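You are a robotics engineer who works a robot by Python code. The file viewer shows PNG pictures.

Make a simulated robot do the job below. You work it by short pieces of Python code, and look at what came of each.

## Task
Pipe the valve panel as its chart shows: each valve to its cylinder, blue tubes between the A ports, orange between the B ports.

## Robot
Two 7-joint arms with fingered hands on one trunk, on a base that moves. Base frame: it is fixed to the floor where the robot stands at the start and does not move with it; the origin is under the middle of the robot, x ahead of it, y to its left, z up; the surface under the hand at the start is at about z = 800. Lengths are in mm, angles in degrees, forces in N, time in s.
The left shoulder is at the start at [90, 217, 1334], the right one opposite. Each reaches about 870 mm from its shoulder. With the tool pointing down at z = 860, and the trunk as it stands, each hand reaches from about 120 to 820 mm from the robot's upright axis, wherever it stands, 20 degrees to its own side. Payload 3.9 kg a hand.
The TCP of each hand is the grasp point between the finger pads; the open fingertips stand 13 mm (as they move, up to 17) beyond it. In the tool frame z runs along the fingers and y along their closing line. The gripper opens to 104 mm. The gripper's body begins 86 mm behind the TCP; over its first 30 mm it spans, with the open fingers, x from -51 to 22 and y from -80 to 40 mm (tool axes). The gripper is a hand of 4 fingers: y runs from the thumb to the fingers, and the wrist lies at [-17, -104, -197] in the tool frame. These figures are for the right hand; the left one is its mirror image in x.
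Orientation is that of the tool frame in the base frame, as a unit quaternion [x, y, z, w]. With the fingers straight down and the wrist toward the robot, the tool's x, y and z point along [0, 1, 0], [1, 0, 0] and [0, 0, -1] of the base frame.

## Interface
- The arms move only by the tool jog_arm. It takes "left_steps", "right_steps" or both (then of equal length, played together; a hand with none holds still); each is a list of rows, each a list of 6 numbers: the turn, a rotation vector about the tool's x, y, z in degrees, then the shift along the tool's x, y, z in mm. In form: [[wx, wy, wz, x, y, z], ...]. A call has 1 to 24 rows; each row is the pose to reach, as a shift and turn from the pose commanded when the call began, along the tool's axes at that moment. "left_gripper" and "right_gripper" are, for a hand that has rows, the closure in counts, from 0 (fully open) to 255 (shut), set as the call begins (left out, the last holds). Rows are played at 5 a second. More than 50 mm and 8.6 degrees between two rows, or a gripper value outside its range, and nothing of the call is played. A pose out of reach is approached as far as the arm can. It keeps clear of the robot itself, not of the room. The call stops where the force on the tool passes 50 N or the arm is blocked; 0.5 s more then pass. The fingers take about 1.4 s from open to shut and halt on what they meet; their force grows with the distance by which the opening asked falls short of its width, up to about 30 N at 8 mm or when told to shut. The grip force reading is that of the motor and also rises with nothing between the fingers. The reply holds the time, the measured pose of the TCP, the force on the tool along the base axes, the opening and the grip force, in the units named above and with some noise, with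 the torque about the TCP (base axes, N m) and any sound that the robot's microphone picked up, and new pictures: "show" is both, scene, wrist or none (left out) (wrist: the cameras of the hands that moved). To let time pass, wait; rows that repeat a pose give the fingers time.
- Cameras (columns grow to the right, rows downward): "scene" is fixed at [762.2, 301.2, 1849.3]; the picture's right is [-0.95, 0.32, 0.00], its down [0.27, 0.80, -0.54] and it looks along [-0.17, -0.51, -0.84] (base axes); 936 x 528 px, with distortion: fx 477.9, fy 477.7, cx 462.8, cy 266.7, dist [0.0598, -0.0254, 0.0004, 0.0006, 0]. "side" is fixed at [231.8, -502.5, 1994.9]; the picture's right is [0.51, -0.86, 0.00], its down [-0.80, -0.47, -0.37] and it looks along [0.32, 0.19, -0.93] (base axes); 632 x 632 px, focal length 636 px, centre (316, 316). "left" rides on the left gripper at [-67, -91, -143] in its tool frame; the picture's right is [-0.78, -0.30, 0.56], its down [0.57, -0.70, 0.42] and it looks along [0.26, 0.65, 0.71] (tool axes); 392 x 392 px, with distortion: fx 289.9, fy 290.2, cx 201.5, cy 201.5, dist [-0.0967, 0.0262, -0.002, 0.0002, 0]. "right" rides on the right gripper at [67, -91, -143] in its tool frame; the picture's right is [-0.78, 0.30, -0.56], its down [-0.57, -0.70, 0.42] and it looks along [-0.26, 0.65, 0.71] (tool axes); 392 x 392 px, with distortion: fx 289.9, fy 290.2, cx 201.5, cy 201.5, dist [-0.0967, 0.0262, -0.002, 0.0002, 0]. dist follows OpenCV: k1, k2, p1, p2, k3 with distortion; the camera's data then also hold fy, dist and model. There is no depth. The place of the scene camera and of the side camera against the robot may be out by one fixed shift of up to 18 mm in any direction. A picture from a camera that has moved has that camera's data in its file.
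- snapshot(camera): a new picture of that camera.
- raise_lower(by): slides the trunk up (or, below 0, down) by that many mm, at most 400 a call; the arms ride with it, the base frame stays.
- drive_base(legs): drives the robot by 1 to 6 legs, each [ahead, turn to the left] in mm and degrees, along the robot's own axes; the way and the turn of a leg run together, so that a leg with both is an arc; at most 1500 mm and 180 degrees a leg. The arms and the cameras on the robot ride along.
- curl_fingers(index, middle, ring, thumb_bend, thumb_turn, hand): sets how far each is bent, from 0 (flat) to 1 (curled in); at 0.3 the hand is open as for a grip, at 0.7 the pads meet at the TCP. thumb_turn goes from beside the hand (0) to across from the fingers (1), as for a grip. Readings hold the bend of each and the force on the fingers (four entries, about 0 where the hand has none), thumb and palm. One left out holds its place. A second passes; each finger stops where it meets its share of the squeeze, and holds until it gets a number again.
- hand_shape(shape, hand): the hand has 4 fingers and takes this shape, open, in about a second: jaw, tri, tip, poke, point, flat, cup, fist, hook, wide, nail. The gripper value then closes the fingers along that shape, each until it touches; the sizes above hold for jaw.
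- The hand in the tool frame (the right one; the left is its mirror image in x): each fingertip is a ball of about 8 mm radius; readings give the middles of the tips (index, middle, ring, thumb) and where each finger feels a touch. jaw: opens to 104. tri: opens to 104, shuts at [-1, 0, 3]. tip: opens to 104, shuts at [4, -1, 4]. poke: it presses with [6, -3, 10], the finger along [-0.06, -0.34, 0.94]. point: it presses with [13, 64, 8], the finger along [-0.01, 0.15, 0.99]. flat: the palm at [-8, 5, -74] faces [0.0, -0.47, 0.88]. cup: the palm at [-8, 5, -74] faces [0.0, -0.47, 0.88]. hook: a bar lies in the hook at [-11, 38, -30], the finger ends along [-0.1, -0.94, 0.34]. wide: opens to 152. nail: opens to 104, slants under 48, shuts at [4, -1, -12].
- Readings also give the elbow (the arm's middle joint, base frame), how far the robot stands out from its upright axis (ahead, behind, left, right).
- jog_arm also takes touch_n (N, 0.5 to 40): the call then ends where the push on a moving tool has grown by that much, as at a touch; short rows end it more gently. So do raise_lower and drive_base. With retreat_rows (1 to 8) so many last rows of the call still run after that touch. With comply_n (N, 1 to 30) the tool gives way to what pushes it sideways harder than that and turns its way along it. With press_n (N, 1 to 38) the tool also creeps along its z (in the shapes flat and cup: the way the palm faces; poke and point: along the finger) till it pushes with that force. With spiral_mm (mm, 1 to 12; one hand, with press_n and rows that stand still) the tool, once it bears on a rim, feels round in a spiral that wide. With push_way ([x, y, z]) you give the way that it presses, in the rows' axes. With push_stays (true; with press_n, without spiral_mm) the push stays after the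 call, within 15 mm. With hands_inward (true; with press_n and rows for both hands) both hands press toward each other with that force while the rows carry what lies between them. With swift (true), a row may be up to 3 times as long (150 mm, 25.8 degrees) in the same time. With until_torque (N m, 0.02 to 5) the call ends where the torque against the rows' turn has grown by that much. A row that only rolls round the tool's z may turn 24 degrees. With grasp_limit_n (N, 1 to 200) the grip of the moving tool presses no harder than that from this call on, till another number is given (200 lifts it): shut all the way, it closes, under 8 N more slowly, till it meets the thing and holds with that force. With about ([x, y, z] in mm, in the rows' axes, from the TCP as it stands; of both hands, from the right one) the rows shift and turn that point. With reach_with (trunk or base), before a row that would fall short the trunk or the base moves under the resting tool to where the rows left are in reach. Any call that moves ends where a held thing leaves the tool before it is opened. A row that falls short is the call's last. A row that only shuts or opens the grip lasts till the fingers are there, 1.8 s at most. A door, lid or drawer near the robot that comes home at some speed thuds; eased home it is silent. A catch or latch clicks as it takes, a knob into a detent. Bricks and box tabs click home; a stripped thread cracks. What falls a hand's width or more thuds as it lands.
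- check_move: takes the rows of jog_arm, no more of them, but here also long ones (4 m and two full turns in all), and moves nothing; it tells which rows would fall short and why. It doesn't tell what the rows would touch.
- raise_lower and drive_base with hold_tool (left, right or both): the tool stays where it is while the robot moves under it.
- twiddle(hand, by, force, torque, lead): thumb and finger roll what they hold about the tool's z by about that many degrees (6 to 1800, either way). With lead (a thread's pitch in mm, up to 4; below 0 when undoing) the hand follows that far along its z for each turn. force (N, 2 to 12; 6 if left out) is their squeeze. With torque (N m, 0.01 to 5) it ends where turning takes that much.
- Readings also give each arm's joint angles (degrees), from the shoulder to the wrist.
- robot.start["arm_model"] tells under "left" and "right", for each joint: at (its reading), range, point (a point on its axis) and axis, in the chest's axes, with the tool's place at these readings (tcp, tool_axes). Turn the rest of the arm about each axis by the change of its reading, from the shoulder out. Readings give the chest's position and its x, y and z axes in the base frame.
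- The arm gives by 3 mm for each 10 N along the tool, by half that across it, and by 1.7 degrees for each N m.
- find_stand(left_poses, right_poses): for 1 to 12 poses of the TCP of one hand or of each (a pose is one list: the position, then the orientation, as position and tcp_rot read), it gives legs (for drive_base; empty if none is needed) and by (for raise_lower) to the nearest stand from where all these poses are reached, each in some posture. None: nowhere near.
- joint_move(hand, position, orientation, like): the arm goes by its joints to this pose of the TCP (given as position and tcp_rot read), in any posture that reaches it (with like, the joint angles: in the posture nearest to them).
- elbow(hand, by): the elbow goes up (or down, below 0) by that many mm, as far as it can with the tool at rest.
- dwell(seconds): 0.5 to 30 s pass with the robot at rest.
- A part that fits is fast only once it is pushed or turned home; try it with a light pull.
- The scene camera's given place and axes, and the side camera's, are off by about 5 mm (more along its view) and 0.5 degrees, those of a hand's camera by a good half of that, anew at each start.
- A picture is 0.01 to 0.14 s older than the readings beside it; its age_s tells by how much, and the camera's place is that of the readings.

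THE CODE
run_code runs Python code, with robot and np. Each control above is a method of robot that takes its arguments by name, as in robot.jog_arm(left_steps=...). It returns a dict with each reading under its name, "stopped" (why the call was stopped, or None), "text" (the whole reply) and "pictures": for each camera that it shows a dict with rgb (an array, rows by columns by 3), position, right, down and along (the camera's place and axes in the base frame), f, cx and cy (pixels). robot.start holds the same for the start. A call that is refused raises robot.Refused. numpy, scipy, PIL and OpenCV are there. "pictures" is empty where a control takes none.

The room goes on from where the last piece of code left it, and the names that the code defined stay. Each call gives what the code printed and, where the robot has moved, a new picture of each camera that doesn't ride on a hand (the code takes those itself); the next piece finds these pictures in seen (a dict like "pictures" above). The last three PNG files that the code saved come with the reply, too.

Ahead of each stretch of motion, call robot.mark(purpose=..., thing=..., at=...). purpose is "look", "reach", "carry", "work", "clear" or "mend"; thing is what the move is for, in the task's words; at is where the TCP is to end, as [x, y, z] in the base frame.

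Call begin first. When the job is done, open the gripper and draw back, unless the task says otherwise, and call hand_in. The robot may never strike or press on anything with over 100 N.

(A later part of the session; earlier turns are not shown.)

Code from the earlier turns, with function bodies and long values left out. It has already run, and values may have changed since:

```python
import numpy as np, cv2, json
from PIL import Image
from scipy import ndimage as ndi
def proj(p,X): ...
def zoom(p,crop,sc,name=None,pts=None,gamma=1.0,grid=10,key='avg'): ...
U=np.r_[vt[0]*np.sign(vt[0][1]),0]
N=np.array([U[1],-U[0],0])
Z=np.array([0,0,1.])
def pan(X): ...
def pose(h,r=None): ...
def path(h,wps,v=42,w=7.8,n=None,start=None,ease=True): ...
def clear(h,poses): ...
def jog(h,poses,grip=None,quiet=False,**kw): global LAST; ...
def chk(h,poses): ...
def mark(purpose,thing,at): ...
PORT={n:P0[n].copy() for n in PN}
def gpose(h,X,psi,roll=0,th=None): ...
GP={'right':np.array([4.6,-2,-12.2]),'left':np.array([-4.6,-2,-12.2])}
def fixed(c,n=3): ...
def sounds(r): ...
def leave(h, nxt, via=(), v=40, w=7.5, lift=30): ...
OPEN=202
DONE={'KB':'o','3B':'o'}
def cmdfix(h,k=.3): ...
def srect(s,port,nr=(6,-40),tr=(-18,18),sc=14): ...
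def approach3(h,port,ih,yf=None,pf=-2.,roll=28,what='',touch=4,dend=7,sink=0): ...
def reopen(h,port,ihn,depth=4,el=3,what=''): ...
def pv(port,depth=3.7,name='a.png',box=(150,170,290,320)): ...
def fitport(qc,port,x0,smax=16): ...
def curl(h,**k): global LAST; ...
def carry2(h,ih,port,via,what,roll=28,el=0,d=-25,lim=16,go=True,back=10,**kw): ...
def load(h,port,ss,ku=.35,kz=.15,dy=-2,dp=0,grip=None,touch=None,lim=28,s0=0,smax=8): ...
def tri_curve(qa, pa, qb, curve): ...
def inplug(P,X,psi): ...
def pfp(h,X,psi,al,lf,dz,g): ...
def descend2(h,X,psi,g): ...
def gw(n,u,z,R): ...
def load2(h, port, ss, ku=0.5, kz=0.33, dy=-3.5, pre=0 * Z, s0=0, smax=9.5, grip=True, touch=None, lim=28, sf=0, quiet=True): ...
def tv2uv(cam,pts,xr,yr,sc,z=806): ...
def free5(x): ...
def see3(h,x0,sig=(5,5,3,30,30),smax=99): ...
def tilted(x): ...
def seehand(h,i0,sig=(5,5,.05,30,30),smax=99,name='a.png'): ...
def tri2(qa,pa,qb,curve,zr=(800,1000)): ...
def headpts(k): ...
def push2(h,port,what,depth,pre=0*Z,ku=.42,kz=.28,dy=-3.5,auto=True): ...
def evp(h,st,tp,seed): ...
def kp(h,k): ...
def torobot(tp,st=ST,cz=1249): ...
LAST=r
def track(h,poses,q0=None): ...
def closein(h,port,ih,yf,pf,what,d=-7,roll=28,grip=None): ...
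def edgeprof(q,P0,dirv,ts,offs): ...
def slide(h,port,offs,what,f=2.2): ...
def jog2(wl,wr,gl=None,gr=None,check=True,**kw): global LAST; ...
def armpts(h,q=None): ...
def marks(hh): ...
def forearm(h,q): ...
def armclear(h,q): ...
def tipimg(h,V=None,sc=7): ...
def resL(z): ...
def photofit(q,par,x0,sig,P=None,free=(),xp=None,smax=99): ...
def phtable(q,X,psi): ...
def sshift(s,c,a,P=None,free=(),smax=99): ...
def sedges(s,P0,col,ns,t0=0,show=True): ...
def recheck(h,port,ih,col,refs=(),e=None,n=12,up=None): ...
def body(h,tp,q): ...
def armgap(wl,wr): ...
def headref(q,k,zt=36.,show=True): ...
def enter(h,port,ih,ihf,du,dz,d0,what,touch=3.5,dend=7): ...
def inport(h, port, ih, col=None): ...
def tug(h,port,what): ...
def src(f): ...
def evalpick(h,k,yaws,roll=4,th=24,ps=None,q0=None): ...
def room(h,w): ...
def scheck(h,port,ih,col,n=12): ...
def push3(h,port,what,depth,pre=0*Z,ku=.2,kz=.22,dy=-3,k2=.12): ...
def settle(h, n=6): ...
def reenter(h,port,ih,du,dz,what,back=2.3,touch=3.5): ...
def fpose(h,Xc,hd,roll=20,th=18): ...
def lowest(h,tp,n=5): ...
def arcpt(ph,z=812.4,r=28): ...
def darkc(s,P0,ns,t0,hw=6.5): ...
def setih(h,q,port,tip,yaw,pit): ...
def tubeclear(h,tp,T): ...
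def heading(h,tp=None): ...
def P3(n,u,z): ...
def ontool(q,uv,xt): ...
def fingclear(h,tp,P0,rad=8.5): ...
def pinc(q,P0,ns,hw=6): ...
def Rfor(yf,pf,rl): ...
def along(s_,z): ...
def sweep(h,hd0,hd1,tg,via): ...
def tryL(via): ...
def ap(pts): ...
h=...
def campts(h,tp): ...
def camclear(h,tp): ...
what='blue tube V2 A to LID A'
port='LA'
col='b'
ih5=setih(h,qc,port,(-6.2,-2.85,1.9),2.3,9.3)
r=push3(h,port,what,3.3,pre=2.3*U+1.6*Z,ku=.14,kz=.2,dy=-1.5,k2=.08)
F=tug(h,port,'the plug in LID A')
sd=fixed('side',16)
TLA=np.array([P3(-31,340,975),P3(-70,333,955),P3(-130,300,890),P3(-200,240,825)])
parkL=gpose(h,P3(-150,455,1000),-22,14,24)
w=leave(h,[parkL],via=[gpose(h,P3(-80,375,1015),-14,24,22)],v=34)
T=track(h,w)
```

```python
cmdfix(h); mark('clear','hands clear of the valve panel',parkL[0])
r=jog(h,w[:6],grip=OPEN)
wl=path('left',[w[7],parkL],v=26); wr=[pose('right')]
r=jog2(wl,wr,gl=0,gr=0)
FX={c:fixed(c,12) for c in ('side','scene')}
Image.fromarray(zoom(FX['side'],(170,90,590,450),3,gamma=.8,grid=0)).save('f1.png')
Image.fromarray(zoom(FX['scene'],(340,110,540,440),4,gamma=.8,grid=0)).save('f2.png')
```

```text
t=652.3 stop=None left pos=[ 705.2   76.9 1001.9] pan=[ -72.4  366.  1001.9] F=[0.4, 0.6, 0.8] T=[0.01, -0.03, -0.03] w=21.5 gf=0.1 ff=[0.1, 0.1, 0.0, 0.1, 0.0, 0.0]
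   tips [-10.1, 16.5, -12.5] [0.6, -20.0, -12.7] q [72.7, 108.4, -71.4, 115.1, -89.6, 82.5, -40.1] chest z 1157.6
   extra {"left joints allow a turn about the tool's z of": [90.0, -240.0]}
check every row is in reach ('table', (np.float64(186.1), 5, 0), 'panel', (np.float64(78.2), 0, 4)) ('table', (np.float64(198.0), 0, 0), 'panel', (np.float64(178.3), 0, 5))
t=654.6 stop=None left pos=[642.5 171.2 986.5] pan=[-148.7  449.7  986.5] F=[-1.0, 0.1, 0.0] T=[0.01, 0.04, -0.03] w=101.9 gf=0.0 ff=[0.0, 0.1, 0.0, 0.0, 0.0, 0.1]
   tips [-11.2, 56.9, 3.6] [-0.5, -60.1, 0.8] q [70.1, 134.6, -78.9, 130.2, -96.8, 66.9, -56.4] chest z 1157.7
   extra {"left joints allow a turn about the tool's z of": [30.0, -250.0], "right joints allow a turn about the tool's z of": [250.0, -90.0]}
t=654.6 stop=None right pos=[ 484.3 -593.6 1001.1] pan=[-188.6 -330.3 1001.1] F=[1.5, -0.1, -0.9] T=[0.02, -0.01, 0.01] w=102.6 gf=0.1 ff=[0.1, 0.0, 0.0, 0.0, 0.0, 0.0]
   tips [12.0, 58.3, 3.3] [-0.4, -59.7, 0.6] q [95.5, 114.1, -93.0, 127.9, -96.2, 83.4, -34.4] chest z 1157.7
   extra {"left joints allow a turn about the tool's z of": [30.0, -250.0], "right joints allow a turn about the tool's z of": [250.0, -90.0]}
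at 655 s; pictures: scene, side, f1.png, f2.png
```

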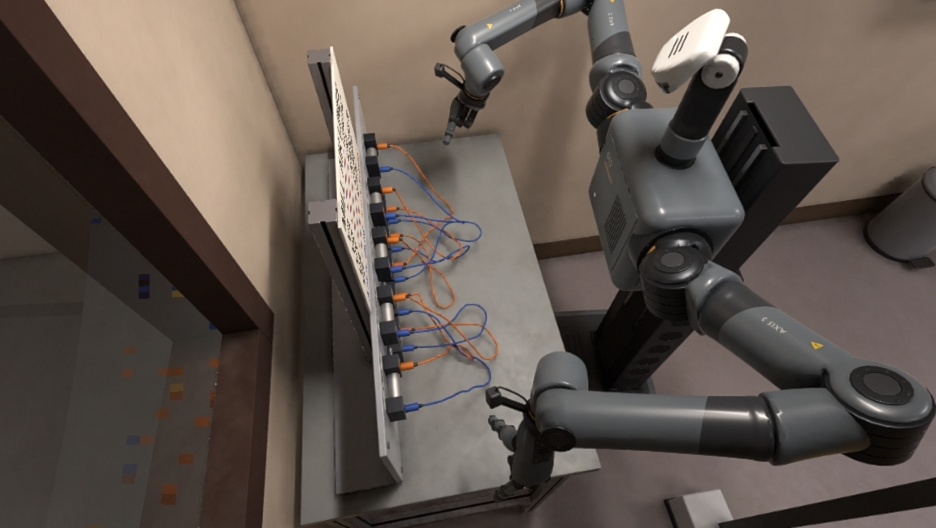

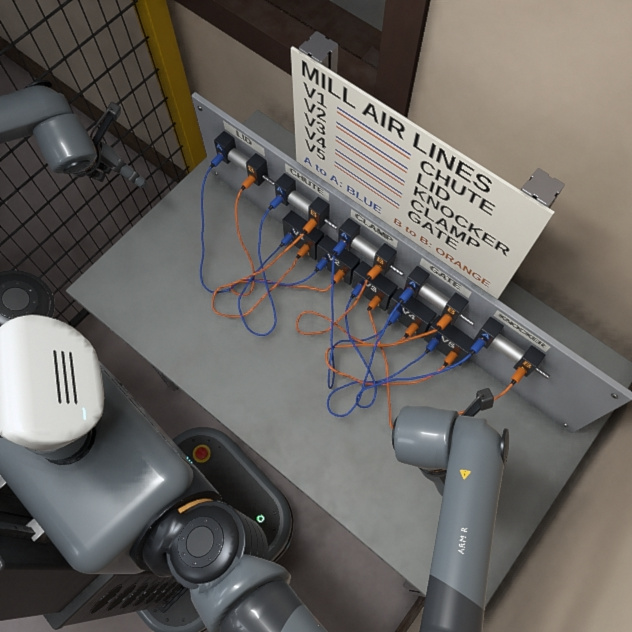

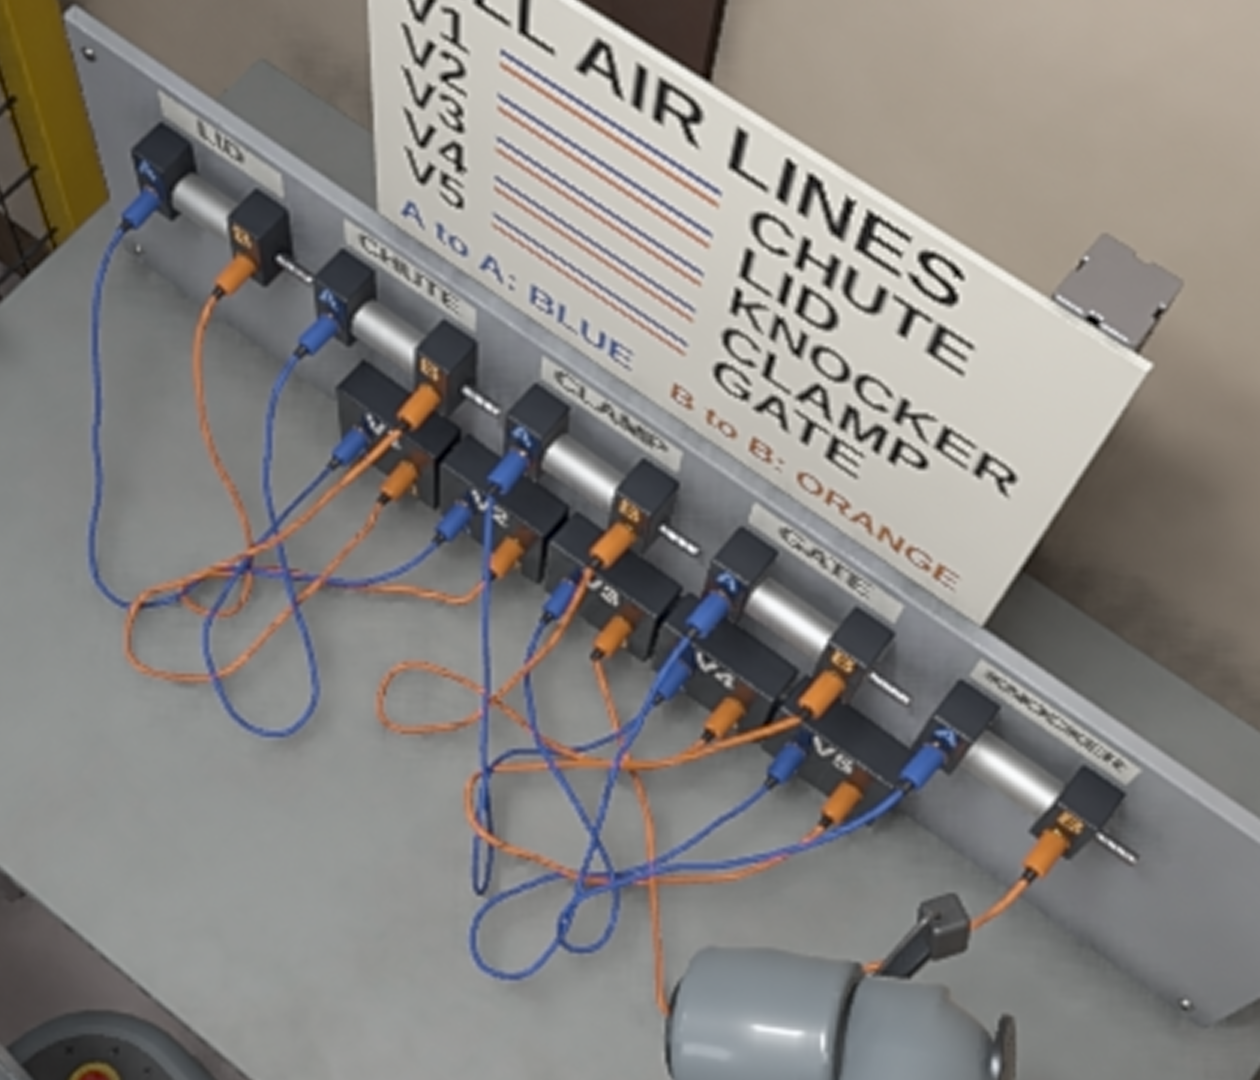

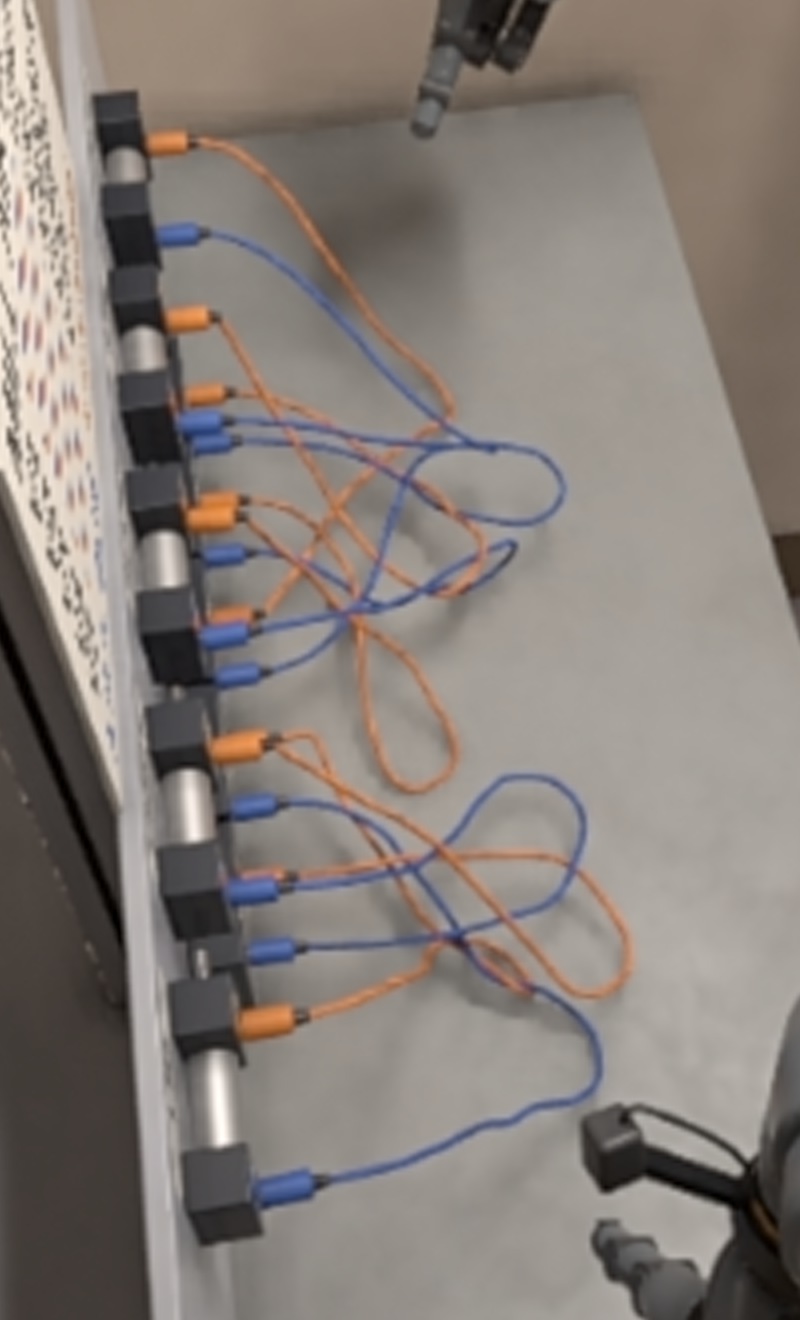

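```python
print(pan(LAST['right_elbow']).round(),armclear('right',np.array(LAST['right_joint angles'])),armclear('left',np.array(LAST['left_joint angles'])))
sd=fixed('side',20)
names=['LA','LB','CA','CB','MA','MB','GA','GB','KA','KB','1A','1B','2A','2B','3A','3B','4A','4B','5A','5B']
tiles=[]
for k in names:
    im=srect(sd,k,nr=(8,-40),tr=(-14,14),sc=7); cv2.putText(im,k,(4,20),0,.7,(255,255,0),2); tiles.append(im)
    ns=np.arange(-14,-32,-.2); uv=proj(sd,PORT[k]+ns[:,None]*N)
    I=np.stack([ndi.map_coordinates(sd['avg'][...,c],[uv[:,1],uv[:,0]],order=3) for c in range(3)],-1); y=I[:,2] if k[1]=='A' else I[:,0]
    lv=(y[:15].mean()+y.min())/2; print(k,DONE[k],round(float(ns[np.argmax(y<lv)]),1),end=' | ')
Image.fromarray(np.vstack([np.hstack(tiles[i*4:i*4+4]) for i in range(5)])).save('g1.png')
```

```text
[[-553. -445. 1262.]] (37, 'wall') (163, 'fence')
LA b -22.4 | LB o -23.0 | CA b -22.2 | CB o -23.2 | MA b -22.2 | MB o -23.0 | GA b -22.6 | GB o -22.6 | KA b -22.8 | KB o -23.0 | 1A b -23.4 | 1B o -23.4 | 2A b -22.6 | 2B o -22.8 | 3A b -22.6 | 3B o -22.8 | 4A b -22.4 | 4B o -23.0 | 5A b -22.8 | 5B o -22.6 |
at 655 s; pictures: g1.png
```

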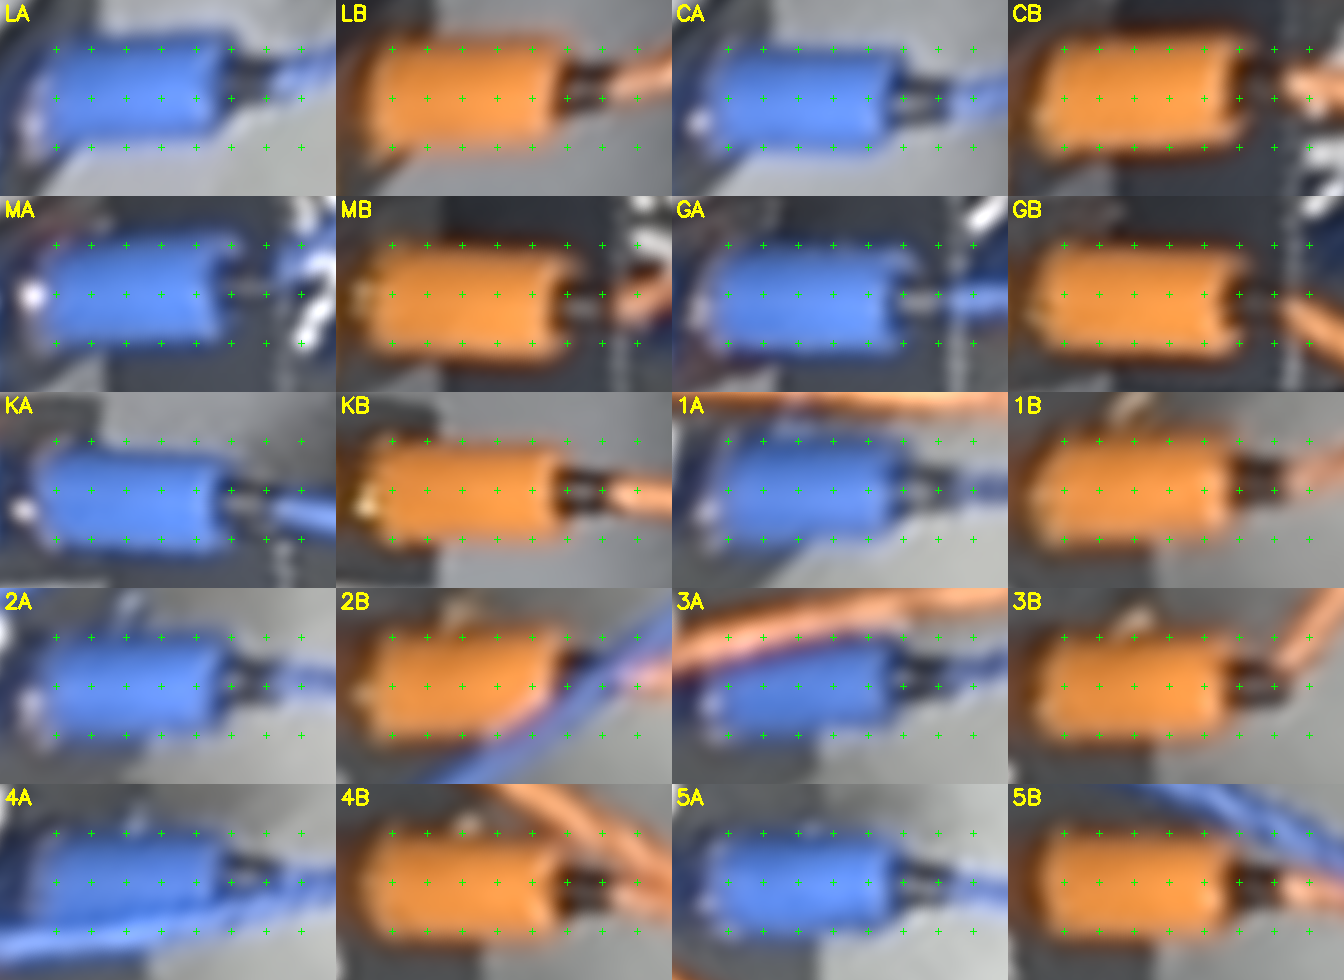

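Request:
hand_in()

```text
Handed in.
```

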